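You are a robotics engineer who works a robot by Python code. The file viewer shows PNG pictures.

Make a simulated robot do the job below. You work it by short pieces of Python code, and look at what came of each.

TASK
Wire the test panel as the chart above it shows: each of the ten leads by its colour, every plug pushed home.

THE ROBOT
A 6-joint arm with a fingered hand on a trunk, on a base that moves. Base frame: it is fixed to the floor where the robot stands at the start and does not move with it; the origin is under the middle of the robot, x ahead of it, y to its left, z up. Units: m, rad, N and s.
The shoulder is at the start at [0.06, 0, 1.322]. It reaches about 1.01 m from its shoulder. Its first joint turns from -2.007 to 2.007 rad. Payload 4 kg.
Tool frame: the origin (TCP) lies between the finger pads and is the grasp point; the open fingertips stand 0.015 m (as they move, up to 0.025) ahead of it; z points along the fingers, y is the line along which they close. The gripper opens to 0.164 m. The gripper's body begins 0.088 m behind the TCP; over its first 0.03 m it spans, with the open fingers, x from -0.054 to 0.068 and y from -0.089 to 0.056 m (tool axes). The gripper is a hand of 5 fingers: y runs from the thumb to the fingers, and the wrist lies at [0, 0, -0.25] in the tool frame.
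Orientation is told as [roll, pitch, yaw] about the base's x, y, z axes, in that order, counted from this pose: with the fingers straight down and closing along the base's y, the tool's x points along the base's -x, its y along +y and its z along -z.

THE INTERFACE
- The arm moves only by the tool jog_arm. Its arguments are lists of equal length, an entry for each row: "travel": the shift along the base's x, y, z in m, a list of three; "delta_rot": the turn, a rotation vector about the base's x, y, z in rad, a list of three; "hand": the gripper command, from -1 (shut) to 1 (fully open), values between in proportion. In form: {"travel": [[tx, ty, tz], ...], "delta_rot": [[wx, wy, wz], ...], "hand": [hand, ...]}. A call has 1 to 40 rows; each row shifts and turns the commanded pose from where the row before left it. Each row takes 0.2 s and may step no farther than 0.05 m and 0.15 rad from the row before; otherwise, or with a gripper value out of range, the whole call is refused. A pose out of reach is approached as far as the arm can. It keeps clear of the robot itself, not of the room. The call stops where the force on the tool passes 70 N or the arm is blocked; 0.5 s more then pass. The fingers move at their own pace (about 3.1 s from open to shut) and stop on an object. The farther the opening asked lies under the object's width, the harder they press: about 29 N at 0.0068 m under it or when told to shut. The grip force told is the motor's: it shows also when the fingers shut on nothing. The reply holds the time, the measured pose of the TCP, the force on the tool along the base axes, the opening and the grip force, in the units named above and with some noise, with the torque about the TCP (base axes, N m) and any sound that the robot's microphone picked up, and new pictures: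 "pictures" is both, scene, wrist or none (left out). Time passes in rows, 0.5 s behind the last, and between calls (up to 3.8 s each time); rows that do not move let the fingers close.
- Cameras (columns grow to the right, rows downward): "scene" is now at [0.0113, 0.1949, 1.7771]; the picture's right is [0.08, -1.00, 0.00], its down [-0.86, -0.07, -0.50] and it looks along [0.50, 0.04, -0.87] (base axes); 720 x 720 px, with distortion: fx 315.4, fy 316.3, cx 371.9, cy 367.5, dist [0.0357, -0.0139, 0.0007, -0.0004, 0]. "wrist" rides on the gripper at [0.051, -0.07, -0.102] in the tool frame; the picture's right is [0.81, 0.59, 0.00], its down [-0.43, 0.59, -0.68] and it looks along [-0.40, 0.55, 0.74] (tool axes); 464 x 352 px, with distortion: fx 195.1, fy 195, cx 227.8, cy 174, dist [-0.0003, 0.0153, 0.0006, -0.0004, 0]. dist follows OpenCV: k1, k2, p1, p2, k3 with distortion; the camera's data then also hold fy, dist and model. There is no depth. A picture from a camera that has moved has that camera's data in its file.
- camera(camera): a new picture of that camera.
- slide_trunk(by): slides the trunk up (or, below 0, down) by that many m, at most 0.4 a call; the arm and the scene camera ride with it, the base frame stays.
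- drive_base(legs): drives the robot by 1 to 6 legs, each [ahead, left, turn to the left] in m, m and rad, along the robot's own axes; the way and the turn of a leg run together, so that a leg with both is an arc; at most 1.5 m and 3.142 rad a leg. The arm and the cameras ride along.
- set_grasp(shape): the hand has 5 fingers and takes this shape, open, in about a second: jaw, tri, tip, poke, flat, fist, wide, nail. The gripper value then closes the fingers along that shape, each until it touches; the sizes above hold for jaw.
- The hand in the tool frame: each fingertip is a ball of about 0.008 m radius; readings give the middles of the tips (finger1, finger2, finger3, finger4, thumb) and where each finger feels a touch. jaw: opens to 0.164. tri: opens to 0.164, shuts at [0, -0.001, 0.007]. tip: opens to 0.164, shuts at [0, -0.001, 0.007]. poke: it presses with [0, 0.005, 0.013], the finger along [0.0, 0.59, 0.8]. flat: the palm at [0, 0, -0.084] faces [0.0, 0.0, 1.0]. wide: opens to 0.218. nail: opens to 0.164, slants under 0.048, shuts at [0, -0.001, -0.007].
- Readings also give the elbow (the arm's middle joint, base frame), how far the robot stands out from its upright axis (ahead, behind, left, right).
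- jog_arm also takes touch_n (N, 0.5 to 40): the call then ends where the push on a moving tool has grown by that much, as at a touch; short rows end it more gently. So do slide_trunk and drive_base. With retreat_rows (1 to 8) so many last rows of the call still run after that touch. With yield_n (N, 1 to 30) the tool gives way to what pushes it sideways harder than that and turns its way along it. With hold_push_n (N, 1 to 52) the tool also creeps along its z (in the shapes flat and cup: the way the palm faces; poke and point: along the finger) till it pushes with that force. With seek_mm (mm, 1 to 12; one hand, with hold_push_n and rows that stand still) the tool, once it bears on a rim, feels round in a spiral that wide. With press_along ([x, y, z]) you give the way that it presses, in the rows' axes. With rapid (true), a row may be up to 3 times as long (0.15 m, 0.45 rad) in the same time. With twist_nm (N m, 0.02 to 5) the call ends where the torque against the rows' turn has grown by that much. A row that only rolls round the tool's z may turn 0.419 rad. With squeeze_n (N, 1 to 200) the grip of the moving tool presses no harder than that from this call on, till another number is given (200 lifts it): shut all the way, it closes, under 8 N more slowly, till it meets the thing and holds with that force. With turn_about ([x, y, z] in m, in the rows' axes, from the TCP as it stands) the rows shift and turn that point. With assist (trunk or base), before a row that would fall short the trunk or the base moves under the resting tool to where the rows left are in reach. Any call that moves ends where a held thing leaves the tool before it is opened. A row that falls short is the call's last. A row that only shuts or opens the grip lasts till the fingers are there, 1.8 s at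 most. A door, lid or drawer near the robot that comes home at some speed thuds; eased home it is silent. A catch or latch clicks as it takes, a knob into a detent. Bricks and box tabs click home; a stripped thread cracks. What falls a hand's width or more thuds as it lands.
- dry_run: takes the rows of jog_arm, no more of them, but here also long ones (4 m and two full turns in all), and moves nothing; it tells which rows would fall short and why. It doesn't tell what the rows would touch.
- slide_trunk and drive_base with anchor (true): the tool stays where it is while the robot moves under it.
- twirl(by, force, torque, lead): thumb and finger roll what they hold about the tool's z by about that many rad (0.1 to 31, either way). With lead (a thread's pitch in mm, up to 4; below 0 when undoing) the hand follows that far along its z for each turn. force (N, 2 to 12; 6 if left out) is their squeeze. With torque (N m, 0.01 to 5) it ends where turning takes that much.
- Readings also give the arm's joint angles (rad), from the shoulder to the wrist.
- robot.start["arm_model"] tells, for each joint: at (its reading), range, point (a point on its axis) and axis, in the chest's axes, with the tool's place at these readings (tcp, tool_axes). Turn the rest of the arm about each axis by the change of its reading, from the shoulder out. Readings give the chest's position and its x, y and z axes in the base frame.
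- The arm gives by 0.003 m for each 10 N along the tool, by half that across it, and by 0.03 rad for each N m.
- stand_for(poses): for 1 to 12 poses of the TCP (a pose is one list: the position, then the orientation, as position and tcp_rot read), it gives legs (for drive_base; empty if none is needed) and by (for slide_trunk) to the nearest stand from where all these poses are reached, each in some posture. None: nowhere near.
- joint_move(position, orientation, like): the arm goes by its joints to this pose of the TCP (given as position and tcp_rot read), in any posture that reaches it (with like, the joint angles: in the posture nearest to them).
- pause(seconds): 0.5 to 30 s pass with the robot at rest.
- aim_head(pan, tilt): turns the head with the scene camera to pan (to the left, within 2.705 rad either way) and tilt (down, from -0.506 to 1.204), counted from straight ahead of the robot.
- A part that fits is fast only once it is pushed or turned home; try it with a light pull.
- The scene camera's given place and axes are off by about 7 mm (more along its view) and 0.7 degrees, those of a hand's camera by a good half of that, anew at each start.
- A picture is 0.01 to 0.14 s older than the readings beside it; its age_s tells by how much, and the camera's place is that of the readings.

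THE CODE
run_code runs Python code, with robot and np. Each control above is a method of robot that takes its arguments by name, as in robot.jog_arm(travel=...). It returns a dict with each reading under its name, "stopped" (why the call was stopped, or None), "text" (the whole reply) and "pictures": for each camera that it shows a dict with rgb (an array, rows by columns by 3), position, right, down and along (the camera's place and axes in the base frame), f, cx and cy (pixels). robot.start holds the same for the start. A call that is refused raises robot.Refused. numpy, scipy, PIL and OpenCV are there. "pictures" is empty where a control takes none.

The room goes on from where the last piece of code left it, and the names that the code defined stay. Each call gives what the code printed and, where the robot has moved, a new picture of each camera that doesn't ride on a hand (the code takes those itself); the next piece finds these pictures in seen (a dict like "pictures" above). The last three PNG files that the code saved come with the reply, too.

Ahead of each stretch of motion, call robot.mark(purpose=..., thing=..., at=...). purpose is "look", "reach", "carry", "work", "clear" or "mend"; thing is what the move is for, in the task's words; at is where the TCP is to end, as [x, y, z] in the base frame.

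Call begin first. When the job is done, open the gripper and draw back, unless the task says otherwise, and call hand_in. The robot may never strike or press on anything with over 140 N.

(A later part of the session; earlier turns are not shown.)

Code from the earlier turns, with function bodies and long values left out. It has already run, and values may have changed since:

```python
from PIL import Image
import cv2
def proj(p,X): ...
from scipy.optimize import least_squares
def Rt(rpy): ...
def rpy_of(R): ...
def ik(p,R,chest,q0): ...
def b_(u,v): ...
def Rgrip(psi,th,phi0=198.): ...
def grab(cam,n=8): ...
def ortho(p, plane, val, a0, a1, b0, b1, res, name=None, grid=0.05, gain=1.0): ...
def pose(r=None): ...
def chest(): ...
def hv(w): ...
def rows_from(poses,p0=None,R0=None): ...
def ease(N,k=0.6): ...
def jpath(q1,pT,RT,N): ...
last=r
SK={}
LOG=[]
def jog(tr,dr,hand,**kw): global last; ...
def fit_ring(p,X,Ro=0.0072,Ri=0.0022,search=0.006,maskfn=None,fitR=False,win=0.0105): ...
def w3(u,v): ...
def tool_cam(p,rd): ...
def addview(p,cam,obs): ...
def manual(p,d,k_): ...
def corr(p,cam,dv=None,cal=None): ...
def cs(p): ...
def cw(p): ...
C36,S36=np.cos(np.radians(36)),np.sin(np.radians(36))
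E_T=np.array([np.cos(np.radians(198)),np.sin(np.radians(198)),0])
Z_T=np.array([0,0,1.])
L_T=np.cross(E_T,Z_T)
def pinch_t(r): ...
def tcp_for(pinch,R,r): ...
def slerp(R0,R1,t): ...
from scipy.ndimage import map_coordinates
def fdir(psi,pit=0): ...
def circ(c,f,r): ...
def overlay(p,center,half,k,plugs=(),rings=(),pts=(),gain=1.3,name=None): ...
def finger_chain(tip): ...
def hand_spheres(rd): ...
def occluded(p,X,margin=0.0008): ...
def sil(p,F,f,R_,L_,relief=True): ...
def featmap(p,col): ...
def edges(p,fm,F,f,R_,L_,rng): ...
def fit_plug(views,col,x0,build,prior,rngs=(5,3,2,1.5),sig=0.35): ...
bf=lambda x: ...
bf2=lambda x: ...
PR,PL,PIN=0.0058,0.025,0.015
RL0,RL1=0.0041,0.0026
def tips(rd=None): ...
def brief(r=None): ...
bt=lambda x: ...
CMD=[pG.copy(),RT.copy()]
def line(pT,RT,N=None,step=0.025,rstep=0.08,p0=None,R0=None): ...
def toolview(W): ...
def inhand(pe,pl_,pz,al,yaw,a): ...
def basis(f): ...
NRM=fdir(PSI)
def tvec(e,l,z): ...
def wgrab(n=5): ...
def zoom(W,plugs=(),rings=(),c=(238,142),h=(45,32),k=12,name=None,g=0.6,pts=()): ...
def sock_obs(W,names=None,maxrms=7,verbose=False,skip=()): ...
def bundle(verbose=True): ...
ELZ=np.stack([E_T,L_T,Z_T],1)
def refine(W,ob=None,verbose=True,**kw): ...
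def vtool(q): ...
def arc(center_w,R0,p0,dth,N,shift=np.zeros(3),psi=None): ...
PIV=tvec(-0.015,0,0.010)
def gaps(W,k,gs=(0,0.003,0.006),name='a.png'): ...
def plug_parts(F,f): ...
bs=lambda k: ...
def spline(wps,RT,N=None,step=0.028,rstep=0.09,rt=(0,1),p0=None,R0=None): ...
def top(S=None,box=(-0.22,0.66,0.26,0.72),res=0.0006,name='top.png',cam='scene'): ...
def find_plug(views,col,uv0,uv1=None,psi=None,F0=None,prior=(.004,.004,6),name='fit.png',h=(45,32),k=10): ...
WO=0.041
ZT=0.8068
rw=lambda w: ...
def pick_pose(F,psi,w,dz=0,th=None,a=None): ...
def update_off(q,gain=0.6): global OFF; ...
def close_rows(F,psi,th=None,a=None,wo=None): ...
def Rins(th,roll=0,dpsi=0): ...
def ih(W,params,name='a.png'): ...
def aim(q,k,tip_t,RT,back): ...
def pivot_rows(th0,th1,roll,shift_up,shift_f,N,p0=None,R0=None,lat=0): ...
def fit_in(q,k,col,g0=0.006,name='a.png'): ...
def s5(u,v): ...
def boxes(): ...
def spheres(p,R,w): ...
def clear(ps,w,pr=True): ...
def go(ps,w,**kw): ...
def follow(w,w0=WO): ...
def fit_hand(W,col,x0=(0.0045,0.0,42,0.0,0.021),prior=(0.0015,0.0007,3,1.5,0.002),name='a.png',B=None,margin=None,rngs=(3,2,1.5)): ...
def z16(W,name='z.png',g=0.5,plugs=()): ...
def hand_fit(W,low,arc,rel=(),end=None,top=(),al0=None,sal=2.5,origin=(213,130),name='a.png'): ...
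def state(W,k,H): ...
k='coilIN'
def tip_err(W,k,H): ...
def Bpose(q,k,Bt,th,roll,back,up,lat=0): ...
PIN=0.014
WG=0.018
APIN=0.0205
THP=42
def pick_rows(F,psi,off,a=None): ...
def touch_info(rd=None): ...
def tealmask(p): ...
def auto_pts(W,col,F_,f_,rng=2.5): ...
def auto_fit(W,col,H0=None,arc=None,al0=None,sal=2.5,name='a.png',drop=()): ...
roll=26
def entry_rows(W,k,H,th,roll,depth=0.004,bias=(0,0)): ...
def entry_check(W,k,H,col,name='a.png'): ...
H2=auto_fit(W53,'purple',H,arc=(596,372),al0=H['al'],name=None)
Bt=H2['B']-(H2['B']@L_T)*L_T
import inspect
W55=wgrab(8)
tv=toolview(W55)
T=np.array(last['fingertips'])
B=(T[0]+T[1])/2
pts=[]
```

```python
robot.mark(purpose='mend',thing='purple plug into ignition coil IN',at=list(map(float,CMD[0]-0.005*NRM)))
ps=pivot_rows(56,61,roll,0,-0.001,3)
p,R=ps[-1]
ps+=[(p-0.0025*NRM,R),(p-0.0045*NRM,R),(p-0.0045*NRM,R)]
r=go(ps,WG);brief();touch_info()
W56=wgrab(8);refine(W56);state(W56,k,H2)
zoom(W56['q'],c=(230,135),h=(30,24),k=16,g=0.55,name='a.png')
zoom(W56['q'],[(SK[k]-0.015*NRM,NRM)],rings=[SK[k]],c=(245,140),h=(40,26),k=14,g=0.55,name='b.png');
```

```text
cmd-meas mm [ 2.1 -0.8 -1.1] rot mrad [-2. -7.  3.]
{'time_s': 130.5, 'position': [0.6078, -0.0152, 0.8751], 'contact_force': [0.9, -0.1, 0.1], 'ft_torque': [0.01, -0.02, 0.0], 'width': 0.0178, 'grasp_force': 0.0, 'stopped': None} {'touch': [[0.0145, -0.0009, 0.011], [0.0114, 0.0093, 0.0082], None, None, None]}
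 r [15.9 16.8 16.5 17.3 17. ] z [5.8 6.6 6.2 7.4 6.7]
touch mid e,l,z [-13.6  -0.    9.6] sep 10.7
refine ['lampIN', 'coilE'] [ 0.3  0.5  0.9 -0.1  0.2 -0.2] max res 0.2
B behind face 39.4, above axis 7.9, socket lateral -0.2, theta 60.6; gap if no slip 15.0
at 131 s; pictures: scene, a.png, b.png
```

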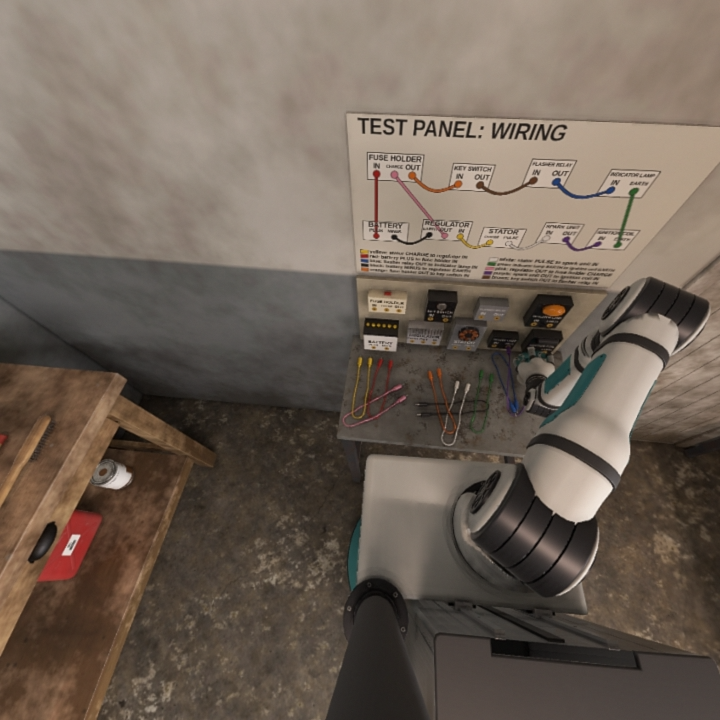

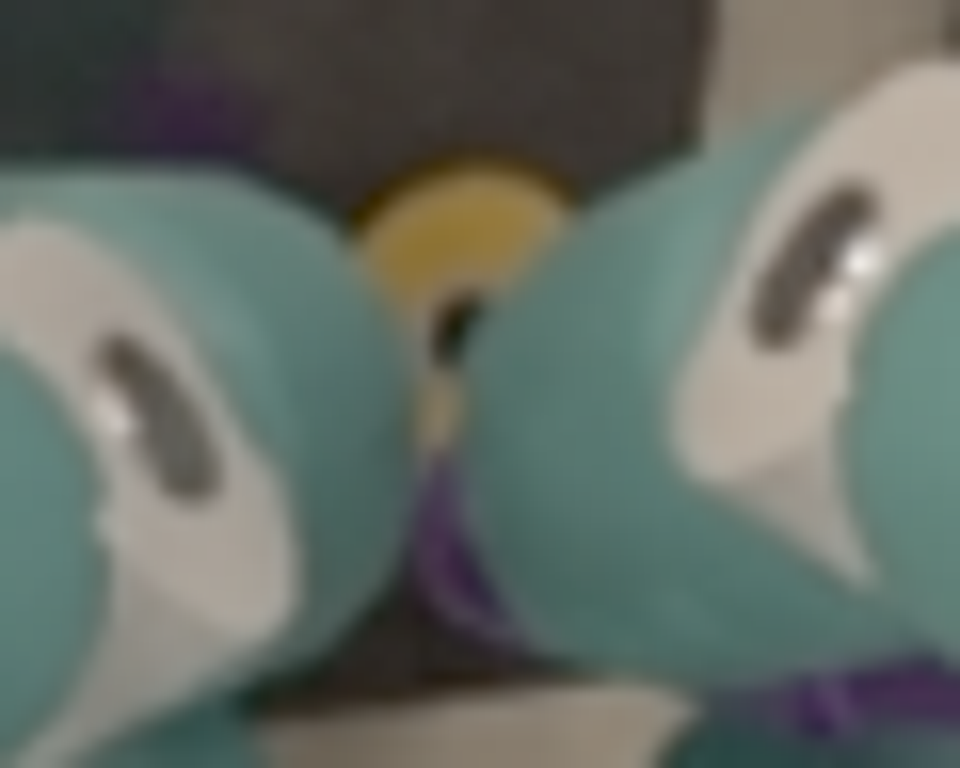

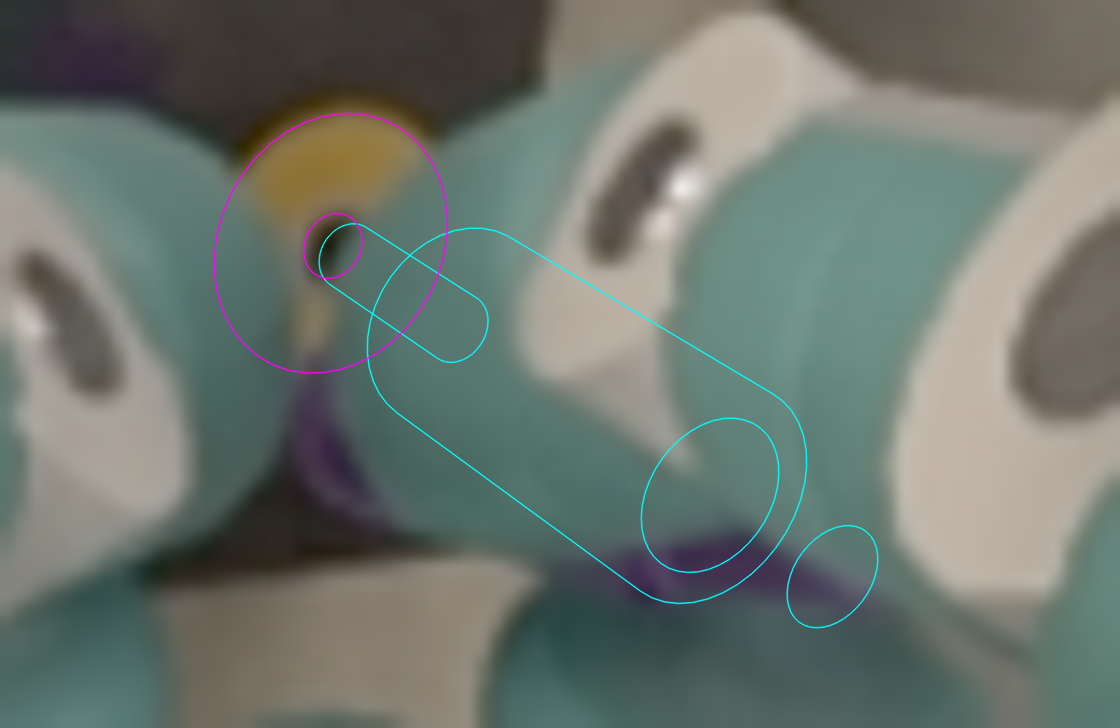

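```python
H3=auto_fit(W56,'purple',H2,al0=48,sal=5,name='a.png')
tip_err(W56,k,H3)
z16(W56,'b.png')
```

```text
drop 7.4 lat -0.3 alpha 48.2 yaw -0.1 a 19.8 tip [ 4.2 -0.3 36.4] res [ 1.6 -0.6  0.  -0.1 -0.7 -0.6 -0.5 -0.4  0.1  1.  -0.2]
n low/top/rel 0 0 5 tip px [224.62 138.01]
socket minus tip: fwd 4.8 left -3.3 up -7.1 | if tip is on the face along its ray: left -5.2 up -4.5
at 131 s; pictures: a.png, b.png
```

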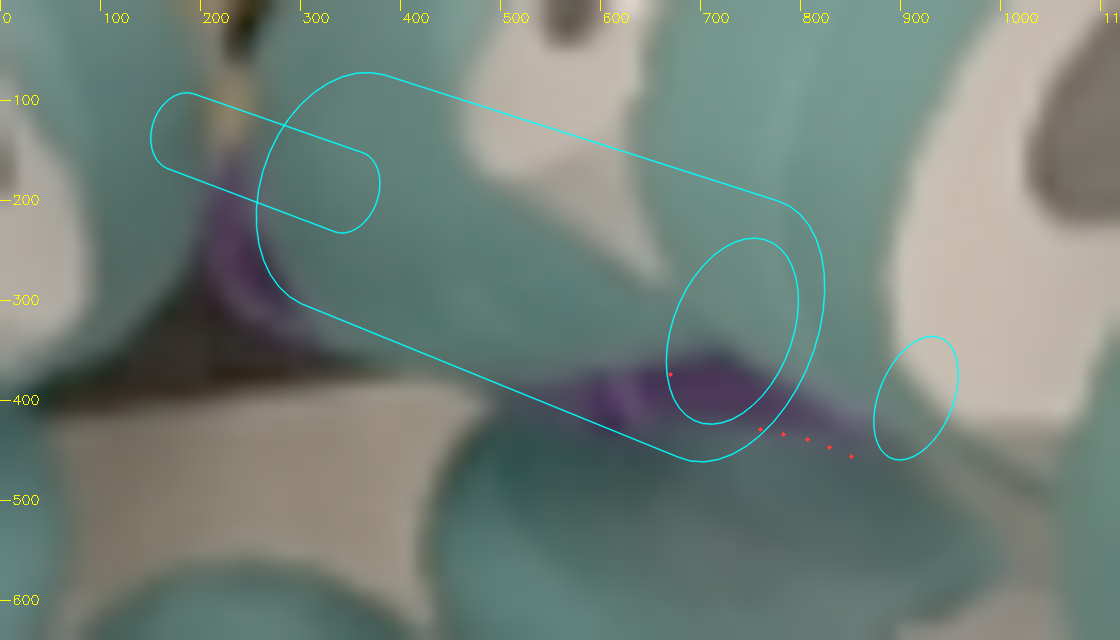

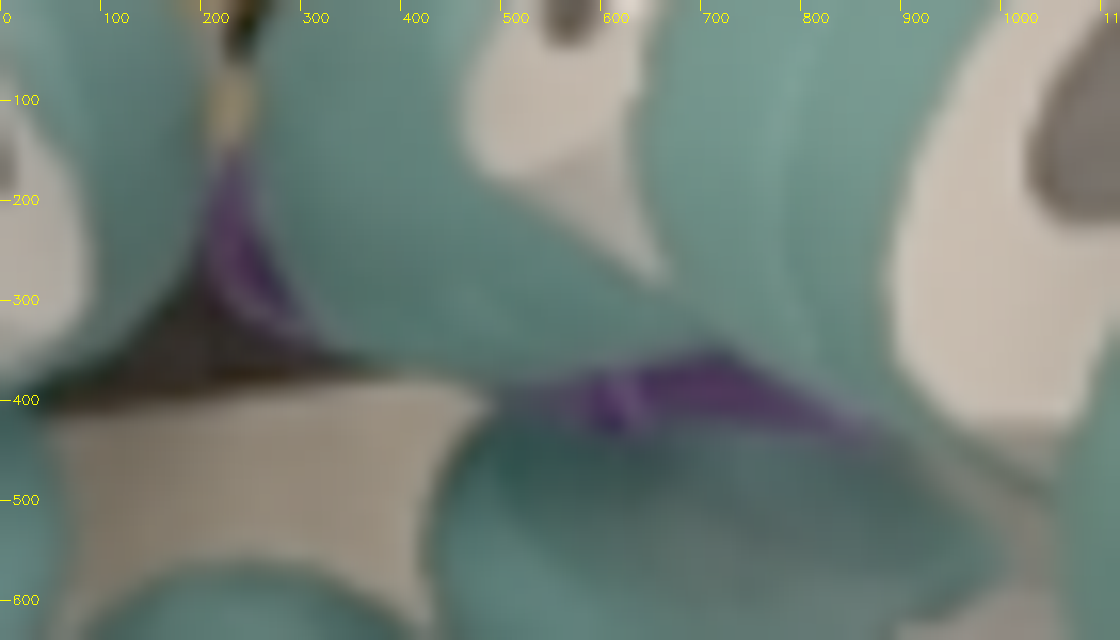

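```python
print(PR,PL,RL0,RL1,PIN,THP,WO,APIN,ZT,C36)
for th in (38,42,46,50,54,58):
    for w in (0.041,0.018):
        p,R=pick_pose(np.array([0.5,0.1,0.804]),0,w,0,th);H=spheres(p,R,w);h=H[:,2]-H[:,3]-0.798
        print(th,w,np.round(np.sort(h)[:8]*1e3,1))
```

```text
0.0058 0.025 0.0041 0.0026 0.014 42 0.041 0.0205 0.8068 0.8090169943749475
38 0.041 [-0.  -0.  -0.  -0.   0.1  0.1  0.2  0.2]
38 0.018 [-1.  -1.  -1.  -1.  -0.8 -0.8 -0.6 -0.6]
42 0.041 [-1.2 -1.2 -1.2 -1.2 -1.  -1.  -0.8 -0.8]
42 0.018 [-2.2 -2.2 -2.2 -2.2 -1.8 -1.8 -1.5 -1.5]
46 0.041 [-2.4 -2.4 -2.4 -2.4 -2.  -2.  -1.7 -1.7]
46 0.018 [-3.3 -3.3 -3.3 -3.3 -2.9 -2.9 -2.6 -2.6]
50 0.041 [-3.5 -3.5 -3.5 -3.5 -3.1 -3.1 -2.6 -2.6]
50 0.018 [-4.5 -4.5 -4.5 -4.5 -4.  -4.  -3.9 -3.9]
54 0.041 [-4.7 -4.7 -4.7 -4.7 -4.1 -4.1 -4.  -4. ]
54 0.018 [-5.6 -5.6 -5.6 -5.6 -5.3 -5.3 -5.1 -5.1]
58 0.041 [-5.8 -5.8 -5.8 -5.8 -5.4 -5.4 -5.1 -5.1]
58 0.018 [-6.9 -6.9 -6.9 -6.9 -6.9 -6.9 -6.9 -6.9]
at 131 s; pictures: none, as the robot has not moved
```

```python
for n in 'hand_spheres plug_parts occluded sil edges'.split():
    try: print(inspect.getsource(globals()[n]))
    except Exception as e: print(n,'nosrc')
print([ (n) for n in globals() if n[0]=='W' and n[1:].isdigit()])
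zoom(W56['q'],c=(232,170),h=(110,85),k=5,g=0.6,name='a.png');
for r_ in LOG[-14:]:
    T=np.array(r_['fingertips']);print(r_['time_s'],r_['width'],r_['grasp_force'],np.round(np.hypot(T[:,0],T[:,1])*1e3,1),np.round(T[:,2]*1e3,1),'sep',np.round(np.linalg.norm(T[0]-T[1])*1e3,1),r_['contact_force'],r_.get('touch'))
```

```text
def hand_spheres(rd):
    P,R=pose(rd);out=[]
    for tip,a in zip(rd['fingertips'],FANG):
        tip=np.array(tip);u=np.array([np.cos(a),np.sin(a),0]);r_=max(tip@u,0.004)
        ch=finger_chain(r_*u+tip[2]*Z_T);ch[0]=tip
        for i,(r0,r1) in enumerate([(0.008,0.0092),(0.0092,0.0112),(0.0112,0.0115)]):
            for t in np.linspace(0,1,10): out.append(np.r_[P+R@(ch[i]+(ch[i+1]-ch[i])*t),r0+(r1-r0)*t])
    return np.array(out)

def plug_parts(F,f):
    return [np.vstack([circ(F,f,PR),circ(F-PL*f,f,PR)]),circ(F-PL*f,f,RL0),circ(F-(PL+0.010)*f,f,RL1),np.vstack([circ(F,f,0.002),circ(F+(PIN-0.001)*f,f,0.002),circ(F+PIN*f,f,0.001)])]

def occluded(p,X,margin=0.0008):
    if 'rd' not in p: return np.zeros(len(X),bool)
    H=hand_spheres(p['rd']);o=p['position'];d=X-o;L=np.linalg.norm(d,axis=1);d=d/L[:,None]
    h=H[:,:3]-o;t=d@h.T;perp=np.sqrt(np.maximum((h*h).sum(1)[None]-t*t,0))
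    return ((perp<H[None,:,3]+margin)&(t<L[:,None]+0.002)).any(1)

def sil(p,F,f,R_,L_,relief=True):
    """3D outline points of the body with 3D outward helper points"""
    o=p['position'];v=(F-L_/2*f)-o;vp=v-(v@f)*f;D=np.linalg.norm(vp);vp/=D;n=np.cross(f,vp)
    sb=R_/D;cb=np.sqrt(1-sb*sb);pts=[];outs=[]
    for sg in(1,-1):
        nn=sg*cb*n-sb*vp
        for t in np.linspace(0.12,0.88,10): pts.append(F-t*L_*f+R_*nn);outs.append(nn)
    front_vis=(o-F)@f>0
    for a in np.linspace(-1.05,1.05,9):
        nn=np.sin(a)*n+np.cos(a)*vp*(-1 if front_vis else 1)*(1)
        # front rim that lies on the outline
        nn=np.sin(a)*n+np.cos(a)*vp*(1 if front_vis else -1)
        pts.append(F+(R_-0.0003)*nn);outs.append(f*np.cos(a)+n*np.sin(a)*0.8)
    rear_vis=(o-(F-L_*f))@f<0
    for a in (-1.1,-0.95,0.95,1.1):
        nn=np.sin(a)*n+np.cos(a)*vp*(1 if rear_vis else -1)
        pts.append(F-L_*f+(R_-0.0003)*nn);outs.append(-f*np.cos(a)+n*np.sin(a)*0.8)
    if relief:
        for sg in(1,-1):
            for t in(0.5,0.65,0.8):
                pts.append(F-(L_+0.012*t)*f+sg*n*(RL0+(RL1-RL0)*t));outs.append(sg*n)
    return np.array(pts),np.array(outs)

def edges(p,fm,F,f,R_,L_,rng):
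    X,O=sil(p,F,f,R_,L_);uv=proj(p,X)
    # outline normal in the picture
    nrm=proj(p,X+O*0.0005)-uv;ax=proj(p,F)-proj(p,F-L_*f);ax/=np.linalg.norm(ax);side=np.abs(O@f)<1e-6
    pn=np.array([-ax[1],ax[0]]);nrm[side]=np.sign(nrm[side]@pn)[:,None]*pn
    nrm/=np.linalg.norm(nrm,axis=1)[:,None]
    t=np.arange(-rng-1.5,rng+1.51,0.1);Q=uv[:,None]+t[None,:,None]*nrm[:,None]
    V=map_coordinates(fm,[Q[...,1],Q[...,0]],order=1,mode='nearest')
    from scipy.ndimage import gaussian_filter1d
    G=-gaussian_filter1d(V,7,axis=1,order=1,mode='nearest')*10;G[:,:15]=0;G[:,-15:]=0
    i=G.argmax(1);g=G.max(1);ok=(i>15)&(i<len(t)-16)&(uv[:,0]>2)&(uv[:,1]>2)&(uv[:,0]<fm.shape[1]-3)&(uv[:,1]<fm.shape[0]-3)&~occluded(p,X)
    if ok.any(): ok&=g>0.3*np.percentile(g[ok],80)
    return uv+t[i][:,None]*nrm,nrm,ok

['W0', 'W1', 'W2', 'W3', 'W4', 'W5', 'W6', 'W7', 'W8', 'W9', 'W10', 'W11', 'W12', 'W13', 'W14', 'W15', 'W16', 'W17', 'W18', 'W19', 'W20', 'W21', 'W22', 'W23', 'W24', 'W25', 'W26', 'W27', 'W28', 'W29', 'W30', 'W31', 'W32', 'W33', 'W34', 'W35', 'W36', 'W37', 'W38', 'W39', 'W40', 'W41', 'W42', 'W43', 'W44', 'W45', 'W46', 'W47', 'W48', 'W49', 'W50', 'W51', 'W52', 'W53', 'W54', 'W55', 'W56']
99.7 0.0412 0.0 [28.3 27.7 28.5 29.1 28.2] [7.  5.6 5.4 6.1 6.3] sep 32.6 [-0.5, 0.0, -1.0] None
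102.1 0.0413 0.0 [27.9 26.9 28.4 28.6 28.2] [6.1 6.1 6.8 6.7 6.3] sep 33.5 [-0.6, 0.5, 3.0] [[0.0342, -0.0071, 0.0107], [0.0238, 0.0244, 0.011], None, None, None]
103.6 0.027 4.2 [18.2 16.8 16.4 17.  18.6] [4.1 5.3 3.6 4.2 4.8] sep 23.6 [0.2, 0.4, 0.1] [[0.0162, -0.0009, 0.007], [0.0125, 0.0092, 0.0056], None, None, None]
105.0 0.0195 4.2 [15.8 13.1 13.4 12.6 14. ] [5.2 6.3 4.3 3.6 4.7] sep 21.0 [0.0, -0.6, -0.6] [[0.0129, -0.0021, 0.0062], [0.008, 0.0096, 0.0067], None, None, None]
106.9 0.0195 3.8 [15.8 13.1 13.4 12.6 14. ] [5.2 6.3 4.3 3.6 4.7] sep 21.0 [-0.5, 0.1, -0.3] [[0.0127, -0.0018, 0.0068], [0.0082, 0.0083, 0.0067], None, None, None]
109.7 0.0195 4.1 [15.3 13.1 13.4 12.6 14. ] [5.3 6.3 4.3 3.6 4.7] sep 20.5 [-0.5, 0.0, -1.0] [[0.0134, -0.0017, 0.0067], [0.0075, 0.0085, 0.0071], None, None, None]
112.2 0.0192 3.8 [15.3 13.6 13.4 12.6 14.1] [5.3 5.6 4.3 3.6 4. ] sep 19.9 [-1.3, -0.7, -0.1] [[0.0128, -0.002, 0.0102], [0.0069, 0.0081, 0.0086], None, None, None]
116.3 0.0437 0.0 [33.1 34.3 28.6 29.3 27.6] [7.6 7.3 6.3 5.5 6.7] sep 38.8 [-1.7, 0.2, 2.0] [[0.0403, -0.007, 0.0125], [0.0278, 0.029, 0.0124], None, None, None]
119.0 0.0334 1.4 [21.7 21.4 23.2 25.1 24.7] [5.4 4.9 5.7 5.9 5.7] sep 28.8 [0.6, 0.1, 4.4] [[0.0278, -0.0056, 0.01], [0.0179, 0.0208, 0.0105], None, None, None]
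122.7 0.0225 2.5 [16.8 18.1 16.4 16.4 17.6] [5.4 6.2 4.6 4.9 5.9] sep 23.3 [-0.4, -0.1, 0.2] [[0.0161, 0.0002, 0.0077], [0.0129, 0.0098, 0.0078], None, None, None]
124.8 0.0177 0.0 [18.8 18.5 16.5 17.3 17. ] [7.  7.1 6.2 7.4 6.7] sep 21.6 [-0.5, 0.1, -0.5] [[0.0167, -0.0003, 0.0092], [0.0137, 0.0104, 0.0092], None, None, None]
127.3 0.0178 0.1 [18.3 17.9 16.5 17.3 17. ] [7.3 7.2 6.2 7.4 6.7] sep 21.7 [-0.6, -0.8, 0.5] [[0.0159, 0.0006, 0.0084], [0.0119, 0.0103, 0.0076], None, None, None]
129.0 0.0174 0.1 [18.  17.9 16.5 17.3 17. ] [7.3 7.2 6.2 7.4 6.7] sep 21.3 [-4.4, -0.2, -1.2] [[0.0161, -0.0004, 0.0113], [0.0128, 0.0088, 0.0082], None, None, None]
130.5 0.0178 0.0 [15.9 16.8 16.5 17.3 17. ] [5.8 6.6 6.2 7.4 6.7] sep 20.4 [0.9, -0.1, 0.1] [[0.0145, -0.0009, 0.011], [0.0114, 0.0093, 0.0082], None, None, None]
at 131 s; pictures: a.png
```

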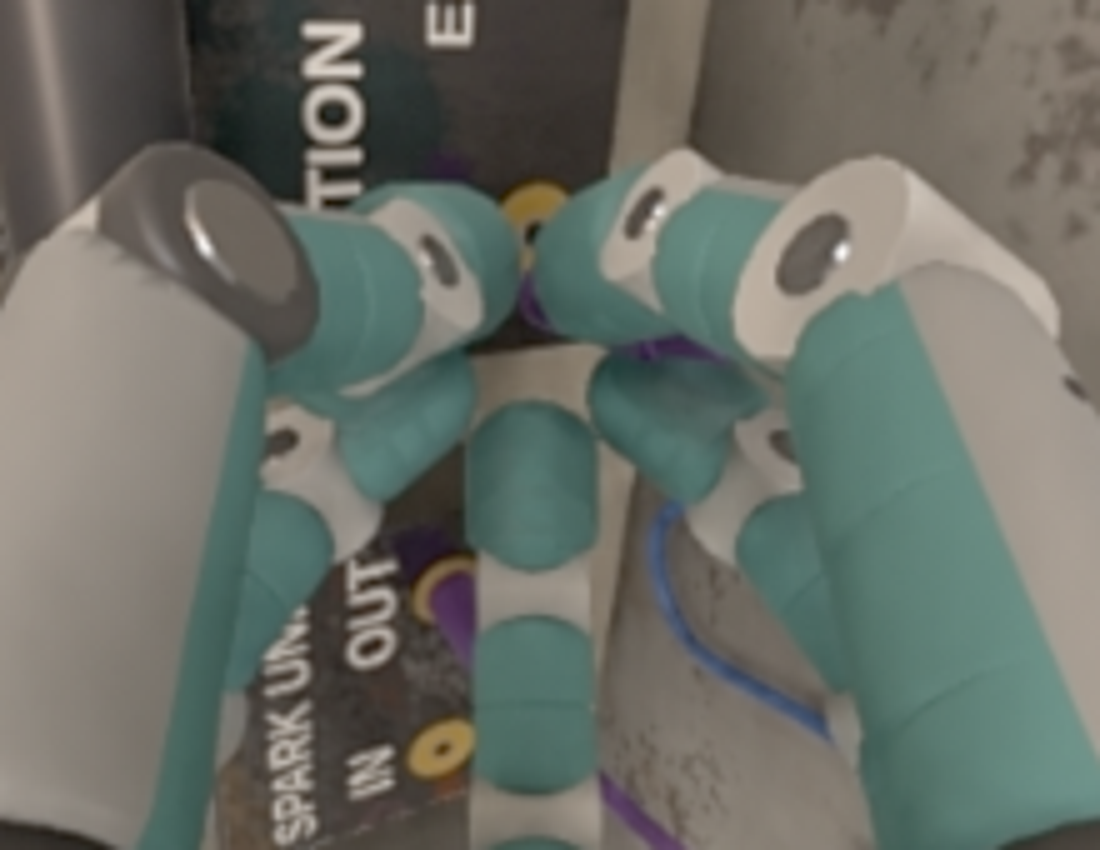

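```python
np.set_printoptions(linewidth=220,suppress=True)
for i,r_ in enumerate(LOG):
    t=r_.get('touch')
    if not t or t[0] is None or t[1] is None: continue
    T=np.array(r_['fingertips'])@ELZ*1e3;t0,t1=np.array(t[0])@ELZ*1e3,np.array(t[1])@ELZ*1e3
    R=Rt(r_['tcp_rot']);th=np.degrees(np.arccos(-R[2,2]))
    print('%2d t%5.1f w%4.1f g%4.1f tilt%3.0f z%.3f'%(i,r_['time_s'],r_['width']*1e3,r_['grasp_force'],th,r_['position'][2]),'T1',T[0].round(1),'T2',T[1].round(1),'o1',(t0-T[0]).round(1),'o2',(t1-T[1]).round(1),'F',r_.get('mean force',r_['contact_force']),[j for j in(2,3,4) if t[j]])
```

```text
2 t 18.9 w39.7 g 0.1 tilt 40 z0.827 T1 [-21.6 -16.4   5.5] T2 [-21.4  16.    7. ] o1 [-8.  -0.1  7.1] o2 [-7.9  0.7  4.1] F [0.4, 0.5, 1.6] []
 6 t 27.3 w23.7 g 0.1 tilt 42 z0.827 T1 [-17.2 -12.8   7.6] T2 [-16.2  12.3   6.7] o1 [-0.9  7.5  2.8] o2 [-2.2 -7.1  2.6] F [0.2, -0.18, -0.17] []
 7 t 28.9 w24.5 g 0.1 tilt 42 z0.825 T1 [-15.2 -10.9   6.5] T2 [-15.4  11.5   6.4] o1 [-3.4  4.   2.6] o2 [-4.5 -3.9  3.5] F [0.29, 0.22, 2.58] []
 8 t 31.1 w17.9 g 0.0 tilt 42 z0.825 T1 [-12.2 -10.7   5.7] T2 [-13.4  11.4   7. ] o1 [-2.5  6.2  2.1] o2 [-1.9 -6.3  0.3] F [0.03, -0.1, 0.53] []
 9 t 32.9 w17.4 g 0.0 tilt 42 z0.869 T1 [-12.9 -10.7   7.4] T2 [-12.5  10.7   6.3] o1 [-2.5  5.8  1.8] o2 [-3.  -5.5  1.6] F [0.1, -0.7, 0.1] []
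10 t 35.1 w17.4 g 0.0 tilt 53 z0.881 T1 [-12.9 -10.7   7.4] T2 [-13.7  10.3   7.3] o1 [-1.5  5.7  1.7] o2 [-1.9 -5.7  1.3] F [0.1, -0.2, -0.2] []
11 t 38.0 w17.1 g 0.1 tilt 53 z0.879 T1 [-13.3  -9.6   7.5] T2 [-13.7  10.3   7.3] o1 [-2.2  4.4  2.5] o2 [-1.2 -5.6  1.7] F [-2.6, -0.6, -0.3] []
12 t 39.8 w17.3 g 0.0 tilt 53 z0.888 T1 [-13.6 -10.3   6.9] T2 [-13.7  10.3   7.3] o1 [-1.6  5.8  5. ] o2 [-1.  -4.8  5.1] F [-1.49, 0.77, -0.87] []
13 t 42.1 w15.8 g 0.0 tilt 62 z0.886 T1 [-13.6 -10.3   6.9] T2 [-13.   11.    7.3] o1 [-1.7  5.2  3.9] o2 [-1.5 -4.8  5.6] F [-3.01, 0.38, -0.94] []
14 t 44.4 w15.7 g 0.1 tilt 67 z0.886 T1 [-11.8  -9.8   5.6] T2 [-13.   11.    7.3] o1 [-1.3  4.2  5. ] o2 [-1.6 -4.6  5.8] F [-7.35, 1.29, -0.47] []
15 t 46.4 w15.3 g 0.0 tilt 70 z0.886 T1 [-11.8  -9.8   5.6] T2 [-14.5  10.2   7.3] o1 [-0.6  3.9  5.6] o2 [-0.8 -4.6  6.6] F [-10.62, 1.46, 0.93] []
18 t 54.6 w13.7 g 0.0 tilt 70 z0.879 T1 [-11.7  -9.2   6.2] T2 [-11.    8.6   5.2] o1 [2.9 4.1 2.8] o2 [ 2.5 -3.7  3.6] F [-14.0, 2.6, -0.8] []
19 t 55.8 w13.6 g 0.0 tilt 69 z0.879 T1 [-12.3  -9.6   6.5] T2 [-12.6   9.5   7.5] o1 [2.4 5.6 2.3] o2 [ 2.6 -4.4  1.4] F [-12.03, 1.64, -1.81] []
24 t 65.0 w16.5 g 0.0 tilt 45 z0.867 T1 [-11.8 -10.5   7.1] T2 [-12.9  11.1   6.4] o1 [-2.5  5.7  2.4] o2 [-2.4 -5.7  2.4] F [0.2, -0.2, -0.2] []
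25 t 68.2 w17.8 g 0.1 tilt 51 z0.868 T1 [-14.3 -10.1   6.9] T2 [-15.2   9.3   7. ] o1 [-1.   4.9  6.8] o2 [-0.9 -3.3  4.8] F [1.1, -0.1, 1.0] []
26 t 71.8 w17.9 g 0.1 tilt 40 z0.823 T1 [-12.  -10.1   6.4] T2 [-11.7  10.    6.8] o1 [-0.9  5.5  1.4] o2 [-1.2 -6.   1.9] F [0.06, 0.08, 8.6] []
27 t 74.0 w17.9 g 0.1 tilt 56 z0.866 T1 [-12.3 -10.6   5.9] T2 [-13.1   9.6   6.4] o1 [-2.1  6.1  5.2] o2 [-1.2 -4.8  4.8] F [-0.6, -0.1, -0.6] []
28 t 76.7 w18.2 g 0.1 tilt 53 z0.870 T1 [-14.7  -9.2   5.6] T2 [-14.8   9.3   5.4] o1 [-0.9  3.7  5.9] o2 [-1.6 -4.3  6.6] F [-1.2, 0.9, 0.4] []
29 t 79.3 w18.2 g 0.1 tilt 61 z0.878 T1 [-12.2 -10.3   5.7] T2 [-14.8   9.2   6.7] o1 [-3.8  5.4  6. ] o2 [-1.6 -4.5  7.8] F [-0.49, 0.11, -0.52] []
32 t 87.1 w 7.4 g 0.1 tilt 51 z0.829 T1 [-10.8  -7.5   6.5] T2 [-8.5  7.7  6.6] o1 [1.9 2.1 6.2] o2 [ 0.3 -1.5  6.8] F [0.1, 0.7, 2.1] []
36 t 94.6 w 9.5 g 0.1 tilt 45 z0.820 T1 [-9.7 -7.7  6.8] T2 [-10.    8.3   6.9] o1 [-2.8  1.1  4.2] o2 [-5.7 -1.9  4.4] F [-1.1, -1.3, 1.9] []
40 t102.1 w41.3 g 0.0 tilt 42 z0.828 T1 [-22.1 -17.1   6.1] T2 [-21.3  16.4   6.1] o1 [-8.2 -0.3  4.6] o2 [-8.9 -0.6  4.9] F [-0.6, 0.5, 3.0] []
41 t103.6 w27.0 g 4.2 tilt 42 z0.823 T1 [-13.7 -12.    4.1] T2 [-12.2  11.5   5.3] o1 [-1.5  6.1  2.9] o2 [-2.5 -6.6  0.3] F [0.36, -0.01, 0.61] []
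42 t105.0 w19.5 g 4.2 tilt 42 z0.822 T1 [-11.1 -11.3   5.2] T2 [-8.9  9.6  6.3] o1 [-0.6  5.3  1. ] o2 [-1.7 -3.   0.4] F [0.09, -0.37, 0.02] []
43 t106.9 w19.5 g 3.8 tilt 54 z0.866 T1 [-11.1 -11.3   5.2] T2 [-8.9  9.6  6.3] o1 [-0.5  5.6  1.6] o2 [-1.5 -4.3  0.4] F [-0.5, 0.1, -0.3] []
44 t109.7 w19.5 g 4.1 tilt 55 z0.868 T1 [-10.8 -10.8   5.3] T2 [-8.9  9.6  6.3] o1 [-1.4  5.   1.4] o2 [-0.9 -3.9  0.8] F [-0.5, 0.0, -1.0] []
45 t112.2 w19.2 g 3.8 tilt 65 z0.872 T1 [-10.8 -10.8   5.3] T2 [-10.1   9.1   5.6] o1 [-0.8  4.9  4.9] o2 [ 1.  -3.5  3. ] F [-1.44, -0.28, 0.24] []
46 t116.3 w43.7 g 0.0 tilt 42 z0.832 T1 [-26.8 -19.5   7.6] T2 [-28.3  19.3   7.3] o1 [-9.4  0.4  4.9] o2 [-7.1 -0.3  5.1] F [-1.7, 0.2, 2.0] []
47 t119.0 w33.4 g 1.4 tilt 41 z0.823 T1 [-16.4 -14.2   5.4] T2 [-15.7  14.6   4.9] o1 [-8.3  0.3  4.6] o2 [-7.8 -0.3  5.6] F [0.9, -0.22, 4.4] []
48 t122.7 w22.5 g 2.5 tilt 42 z0.821 T1 [-12.5 -11.2   5.4] T2 [-13.5  12.    6.2] o1 [-2.8  6.4  2.3] o2 [-1.8 -6.7  1.6] F [0.11, 0.08, 0.4] []
49 t124.8 w17.7 g 0.0 tilt 51 z0.876 T1 [-15.3 -11.    7. ] T2 [-15.1  10.6   7.1] o1 [-0.5  5.5  2.2] o2 [-1.1 -5.   2.1] F [-0.5, 0.1, -0.5] []
50 t127.3 w17.8 g 0.1 tilt 54 z0.871 T1 [-14.8 -10.9   7.3] T2 [-14.2  10.8   7.2] o1 [-0.6  6.6  1.1] o2 [-0.3 -4.7  0.4] F [-0.6, -0.8, 0.5] []
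51 t129.0 w17.4 g 0.1 tilt 59 z0.875 T1 [-14.7 -10.5   7.3] T2 [-14.2  10.8   7.2] o1 [-0.5  5.1  4. ] o2 [-0.6 -6.4  1. ] F [-4.9, -0.26, -0.73] []
52 t130.5 w17.8 g 0.0 tilt 64 z0.875 T1 [-12.4  -9.9   5.8] T2 [-13.1  10.5   6.6] o1 [-1.1  4.6  5.2] o2 [-0.6 -5.1  1.6] F [0.9, -0.1, 0.1] []
at 131 s; pictures: none, as the robot has not moved
```

```python
def hull_sd(tv,F_,f_,P):
    """signed distance (px, outside positive) of points P to the outline of the body (edges rounded by 0.5 mm)"""
    A=np.linspace(0,2*np.pi,72,endpoint=False);a,b=basis(f_);C=np.cos(A)[:,None]*a+np.sin(A)[:,None]*b
    X=np.vstack([F_+(PR-0.0005)*C,F_-0.0005*f_+PR*C,F_-(PL-0.0005)*f_+PR*C,F_-PL*f_+(PR-0.0005)*C])
    from scipy.spatial import ConvexHull
    eq=ConvexHull(proj(tv,X)).equations
    return (P@eq[:,:2].T+eq[:,2]).max(1)
def front_pts(W,col,F_,f_,rng=2.5):
    from scipy.ndimage import gaussian_filter1d
    tv=toolview(W);fm=featmap(tv,col);tm=tealmask(tv);o_=tv['position']
    v=F_-o_;vp=v-(v@f_)*f_;vp/=np.linalg.norm(vp);n=np.cross(f_,vp)
    if proj(tv,F_+0.005*n)[1]<proj(tv,F_)[1]: n=-n
    a=np.radians(np.arange(-50,81,10));X=F_+(PR-0.0003)*(np.sin(a)[:,None]*n-np.cos(a)[:,None]*vp);uv=proj(tv,X)
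    tg=np.gradient(uv,axis=0);nr=np.stack([tg[:,1],-tg[:,0]],1);nr/=np.linalg.norm(nr,axis=1)[:,None];nr*=np.sign(((uv-proj(tv,F_))*nr).sum(1))[:,None]
    t=np.arange(-rng-2,rng+2.01,0.1);out=[]
    for c,d in zip(uv,nr):
        Q=c+t[:,None]*d;V=map_coordinates(fm,[Q[:,1],Q[:,0]],order=1);T=map_coordinates(tm,[Q[:,1],Q[:,0]],order=1)
        G=-gaussian_filter1d(V,6,order=1,mode='nearest')*10;G[:20]=0;G[-20:]=0;i=G.argmax()
        if i<=20 or i>=len(t)-21 or T[i-14:i+16].max()>0.3: continue
        out.append((Q[i]-[213,130]+.5)*16-.5)
    return out
def fit2(W,edge,arc=None,rel=(),pin=(),al0=44,sal=4,a0=0.023,name='a.png',pr_=True):
    U=lambda p:np.array([213,130])+(np.array(p,float)+.5)/16-.5
    tv=toolview(W);T=np.array(W['rd']['fingertips']);B=(T[0]+T[1])/2;Be=B@E_T;o_=tv['position']
    def build(x):
        al=np.radians(x[2]);return inhand(Be-x[0]*np.sin(al),x[1],B[2]+x[0]*np.cos(al),x[2],x[3],x[4])
    def side(F_,f_,s0,r0,s1,r1,sg=1):
        v=F_-0.0125*f_-o_;vp=v-(v@f_)*f_;D=np.linalg.norm(vp);vp/=D;n=np.cross(f_,vp)
        c=[proj(tv,np.array([F_-s_*f_+r_*(g*n-r_/D*vp) for s_,r_ in((s0,r0),(s1,r1))])) for g in(1,-1)]
        return c[0] if (c[0][0,1]>c[1][0,1])==(sg>0) else c[1]
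    def dl(L,p):
        d=L[1]-L[0];d/=np.linalg.norm(d);return (p-L[0])@[-d[1],d[0]]
    def darc(F_,f_,s_,r_,p):
        C=proj(tv,circ(F_-s_*f_,f_,r_));c=C.mean(0);ax=proj(tv,F_)-proj(tv,F_-PL*f_);ax/=np.linalg.norm(ax);pn=np.array([-ax[1],ax[0]])
        m=(C-c)@ax>-0.3;t=(C[m]-c)@pn;i=np.argsort(t);return (p-c)@ax-np.interp((p-c)@pn,t[i],((C[m]-c)@ax)[i])
    x0=np.array([0.005,B@L_T,al0,0,a0]);pr=np.array([0.0018,0.0006,sal,2,0.003]);E=U(edge) if len(edge) else None
    sE=0.25*np.sqrt(max(1,len(edge)/6))
    def f(z):
        F_,f_=build(x0+z*pr);res=list(z)
        if E is not None: res+=list(hull_sd(tv,F_,f_,E)/sE)
        L=side(F_,f_,PL,RL0,PL+0.01,RL1);res+=[dl(L,U(p))/0.6 for p in rel]
        L=proj(tv,np.array([F_,F_+PIN*f_]));res+=[dl(L,U(p))/0.3 for p in pin]
        if arc is not None: res.append((darc(F_,f_,PL,RL0,U(arc))+0.2)/0.4)
        return np.array(res)
    o=least_squares(f,np.zeros(5),diff_step=None,x_scale=1,loss='soft_l1',f_scale=2);x=x0+o.x*pr;F_,f_=build(x);tip=F_+PIN*f_
    C=np.linalg.inv(o.jac.T@o.jac);tp=lambda z:proj(tv,(lambda F,f:F+(PIN-0.002)*f)(*build(x0+z*pr)))
    J=np.array([(tp(o.x+1e-3*e)-tp(o.x))/1e-3 for e in np.eye(5)]).T
    if pr_: print('drop %.1f lat %.1f alpha %.1f yaw %.1f a %.1f'%(x[0]*1e3,x[1]*1e3,x[2],x[3],x[4]*1e3),'tip',np.round(tip@ELZ*1e3,1),'px',tp(o.x).round(1),'+-',np.sqrt(np.diag(J@C@J.T)).round(2),'res',np.round(o.fun,1))
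    if name:
        z16(W,name,plugs=[(F_,f_)]);im=np.array(Image.open(name))
        for p_ in list(edge)+list(rel)+list(pin)+([arc] if arc is not None else []): cv2.circle(im,tuple(int(x) for x in p_),2,(255,60,60),-1)
        Image.fromarray(im).save(name)
    return dict(tip=tip,f=f_,B=B,drop=x[0],al=x[2],a=x[4],lat=x[1])
def auto2(W,col,H0=None,arc=None,al0=44,sal=4,name='a.png',edge=(),drop=(),pin=()):
    if H0 is None: F_,f_=inhand(-0.0165,0,0.0098,al0,0,0.0225)
    else: f_=H0['f'];F_=H0['tip']-PIN*f_
    for it,rng in enumerate((3.5,2,1.5)):
        A=auto_pts(W,col,F_,f_,rng);A['front']=front_pts(W,col,F_,f_,rng)
        for d in drop: A[d]=[]
        H=fit2(W,A['low']+A['top']+A['front']+[np.array(e,float) for e in edge],A['arc'] if arc is None else arc,A['rel'],pin,al0,sal,name=name if it==2 else None,pr_=it==2)
        f_=H['f'];F_=H['tip']-PIN*f_
    print({k_:len(v) for k_,v in A.items()},'arc',A['arc'].round());return H
H3=fit2(W56,[(203,240),(212,280),(240,315),(275,333),(305,345)],(665,385),name=None)
H3=auto2(W56,'purple',H3,drop=['rel']);tip_err(W56,k,H3)
H55=fit2(W55,[(238,200),(242,240),(270,272),(305,295)],(660,385),al0=55,name='b.png');tip_err(W55,k,H55)
```

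```text
drop 7.9 lat -0.0 alpha 40.2 yaw -0.7 a 21.2 tip [ 9.  -0.4 35. ] px [219.2 140.2] +- [0.44 0.57] res [ 1.6 -0.5 -0.9 -0.3 -0.6  0.6  0.1 -1.1 -0.1  0.9 -0.4]
drop 4.3 lat 0.5 alpha 51.7 yaw 2.0 a 22.1 tip [ 6.2  1.7 37.2] px [223.  140.2] +- [0.52 0.57] res [-0.4  0.4  1.9  1.  -0.3 -1.   0.9  2.1 -1.   1.6 -1.2 -1.3  0.4]
{'low': 4, 'top': 0, 'rel': 0, 'arc': 2, 'front': 3} arc [593. 447.]
socket minus tip: fwd 3.2 left -5.8 up -7.4 | if tip is on the face along its ray: left -7.0 up -5.7
drop 6.7 lat -0.0 alpha 48.0 yaw 0.8 a 23.6 tip [ 5.7  0.5 39.7] px [223.3 137.1] +- [0.61 0.49] res [ 0.9 -0.3 -1.7  0.4  0.2 -0.2  0.7 -0.8  0.6 -0. ]
socket minus tip: fwd -1.1 left -2.7 up -2.1 | if tip is on the face along its ray: left -2.3 up -2.8
at 131 s; pictures: a.png, b.png
```

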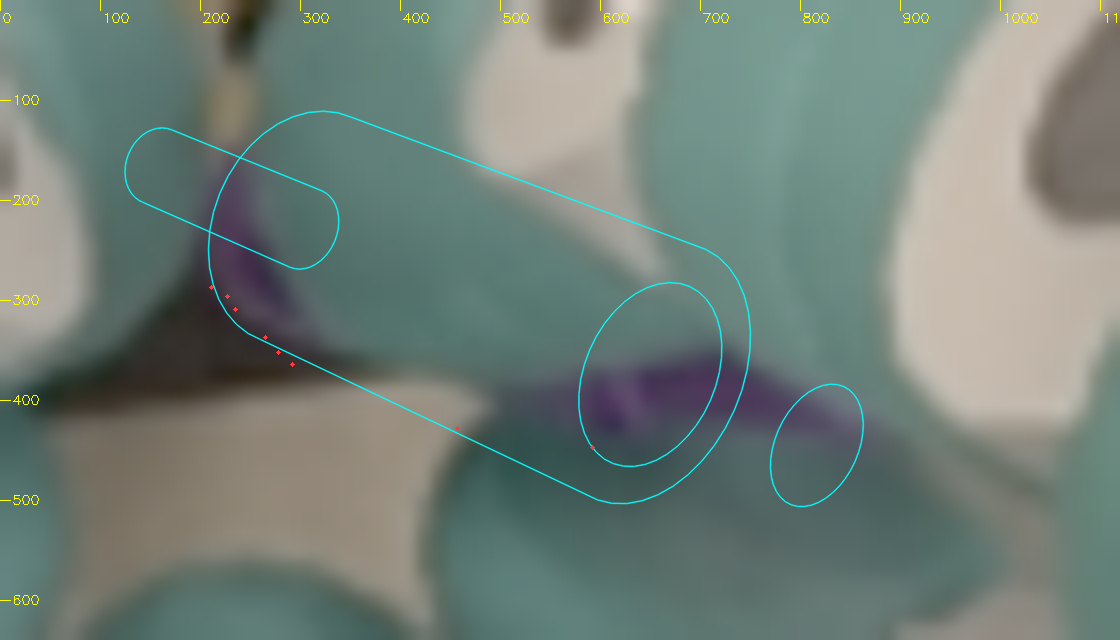

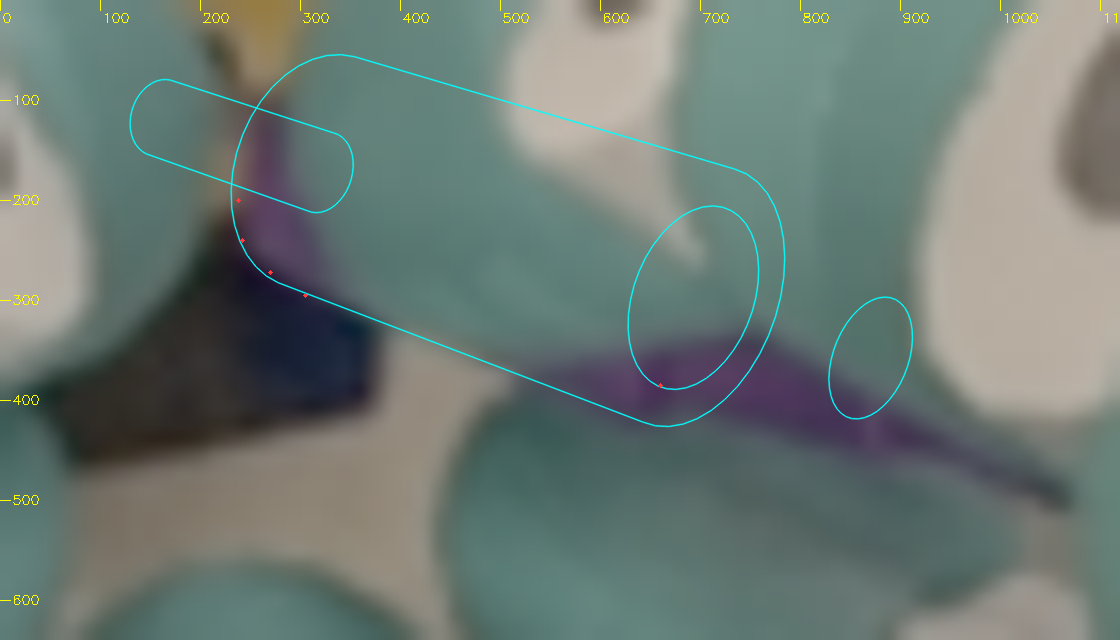

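```python
tv=toolview(W55)
def inhand_phi(phi,al,a=0.022,r=0.0185,drop=0.003):
    ph,al=np.radians([phi,al]);e=np.array([np.cos(ph),np.sin(ph),0]);f=np.cos(al)*e+np.sin(al)*Z_T;dn=-np.sin(al)*e+np.cos(al)*Z_T
    P=-C36*r*e+0.007*Z_T+drop*dn
    return P+a*f,f
ims=[]
for phi in (270,342):
    row=[]
    for al in (40,52,64):
        F_,f_=inhand_phi(phi,al)
        row.append(zoom(tv,[(F_,f_)],c=(228,140),h=(40,45),k=5,g=0.6))
        v=F_+PIN*f_-tv['position'];print(phi,al,'ray vs axis',np.degrees(np.arccos(v@f_/np.linalg.norm(v))).round(1),'dist',np.linalg.norm(v).round(3),proj(tv,F_+PIN*f_).round(1))
    ims.append(np.hstack(row))
Image.fromarray(np.vstack(ims)).save('a.png')
print(robot.start['arm_model'])
```

```text
270 40 ray vs axis 74.3 dist 0.155 [220.  129.4]
270 52 ray vs axis 64.2 dist 0.161 [224.6 131.6]
270 64 ray vs axis 54.4 dist 0.167 [229.4 135.2]
342 40 ray vs axis 74.2 dist 0.155 [236.3 129.4]
342 52 ray vs axis 64.1 dist 0.161 [231.6 131.6]
342 64 ray vs axis 54.3 dist 0.167 [226.8 135.2]
{'at': [-1.13237, 0.20577, 0.0, 1.83609, 0.00035, 1.09868, -0.43808], 'range': [[-1.95477, 1.95477], [-0.31416, 2.70526], [0.0, 0.0], [0.03491, 2.56563], [-2.86234, 2.86234], [-1.41372, 1.41372], [-3.00197, 3.00197]], 'point': [[0.0596, -0.0028, -0.0997], [0.0596, -0.003, 0.0003], [0.0687, 0.0164, 0.104], [0.1062, 0.096, 0.3379], [0.1627, 0.2165, 0.3143], [0.2667, 0.4385, 0.1901], [0.2668, 0.4388, 0.1201]], 'axis': [[0.0003, 0.0023, -1.0], [-0.9054, 0.4245, 0.0007], [0.0, 0.0, 0.0], [-0.9054, 0.4245, 0.0007], [0.3785, 0.8079, -0.4518], [-0.9054, 0.4247, 0.0009], [0.0006, 0.0035, -1.0]], 'slides': [False, False, False, False, False, False, False], 'tcp': [0.2669, 0.4394, -0.06], 'tool_axes': [[-1.0, 0.0004, -0.0006], [0.0004, 1.0, 0.0035], [0.0006, 0.0035, -1.0]]}
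at 131 s; pictures: a.png
```

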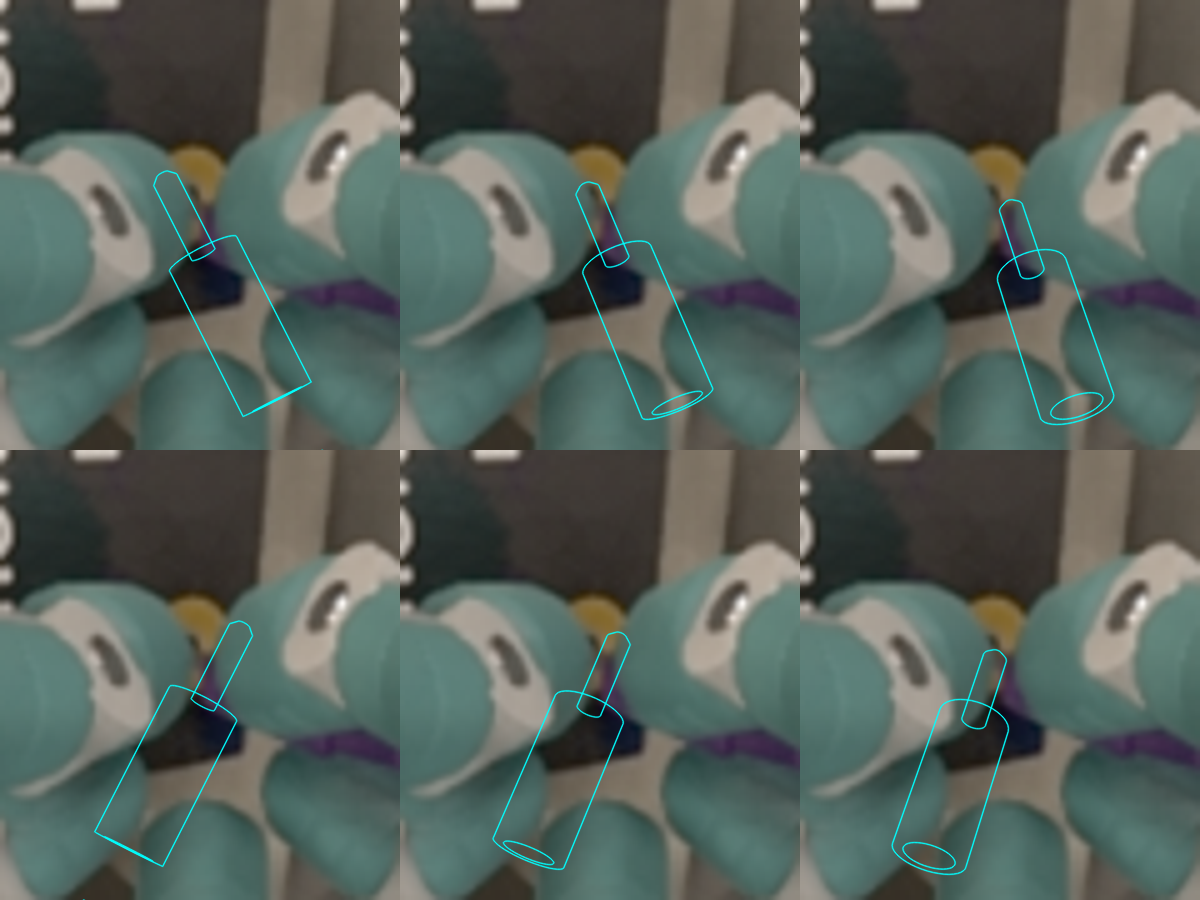

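```python
q_now=np.array(last['joint angles']);print(q_now)
```

```text
[ 0.609  1.267  0.     1.836 -0.344 -1.08  -2.379]
at 131 s; pictures: none, as the robot has not moved
```

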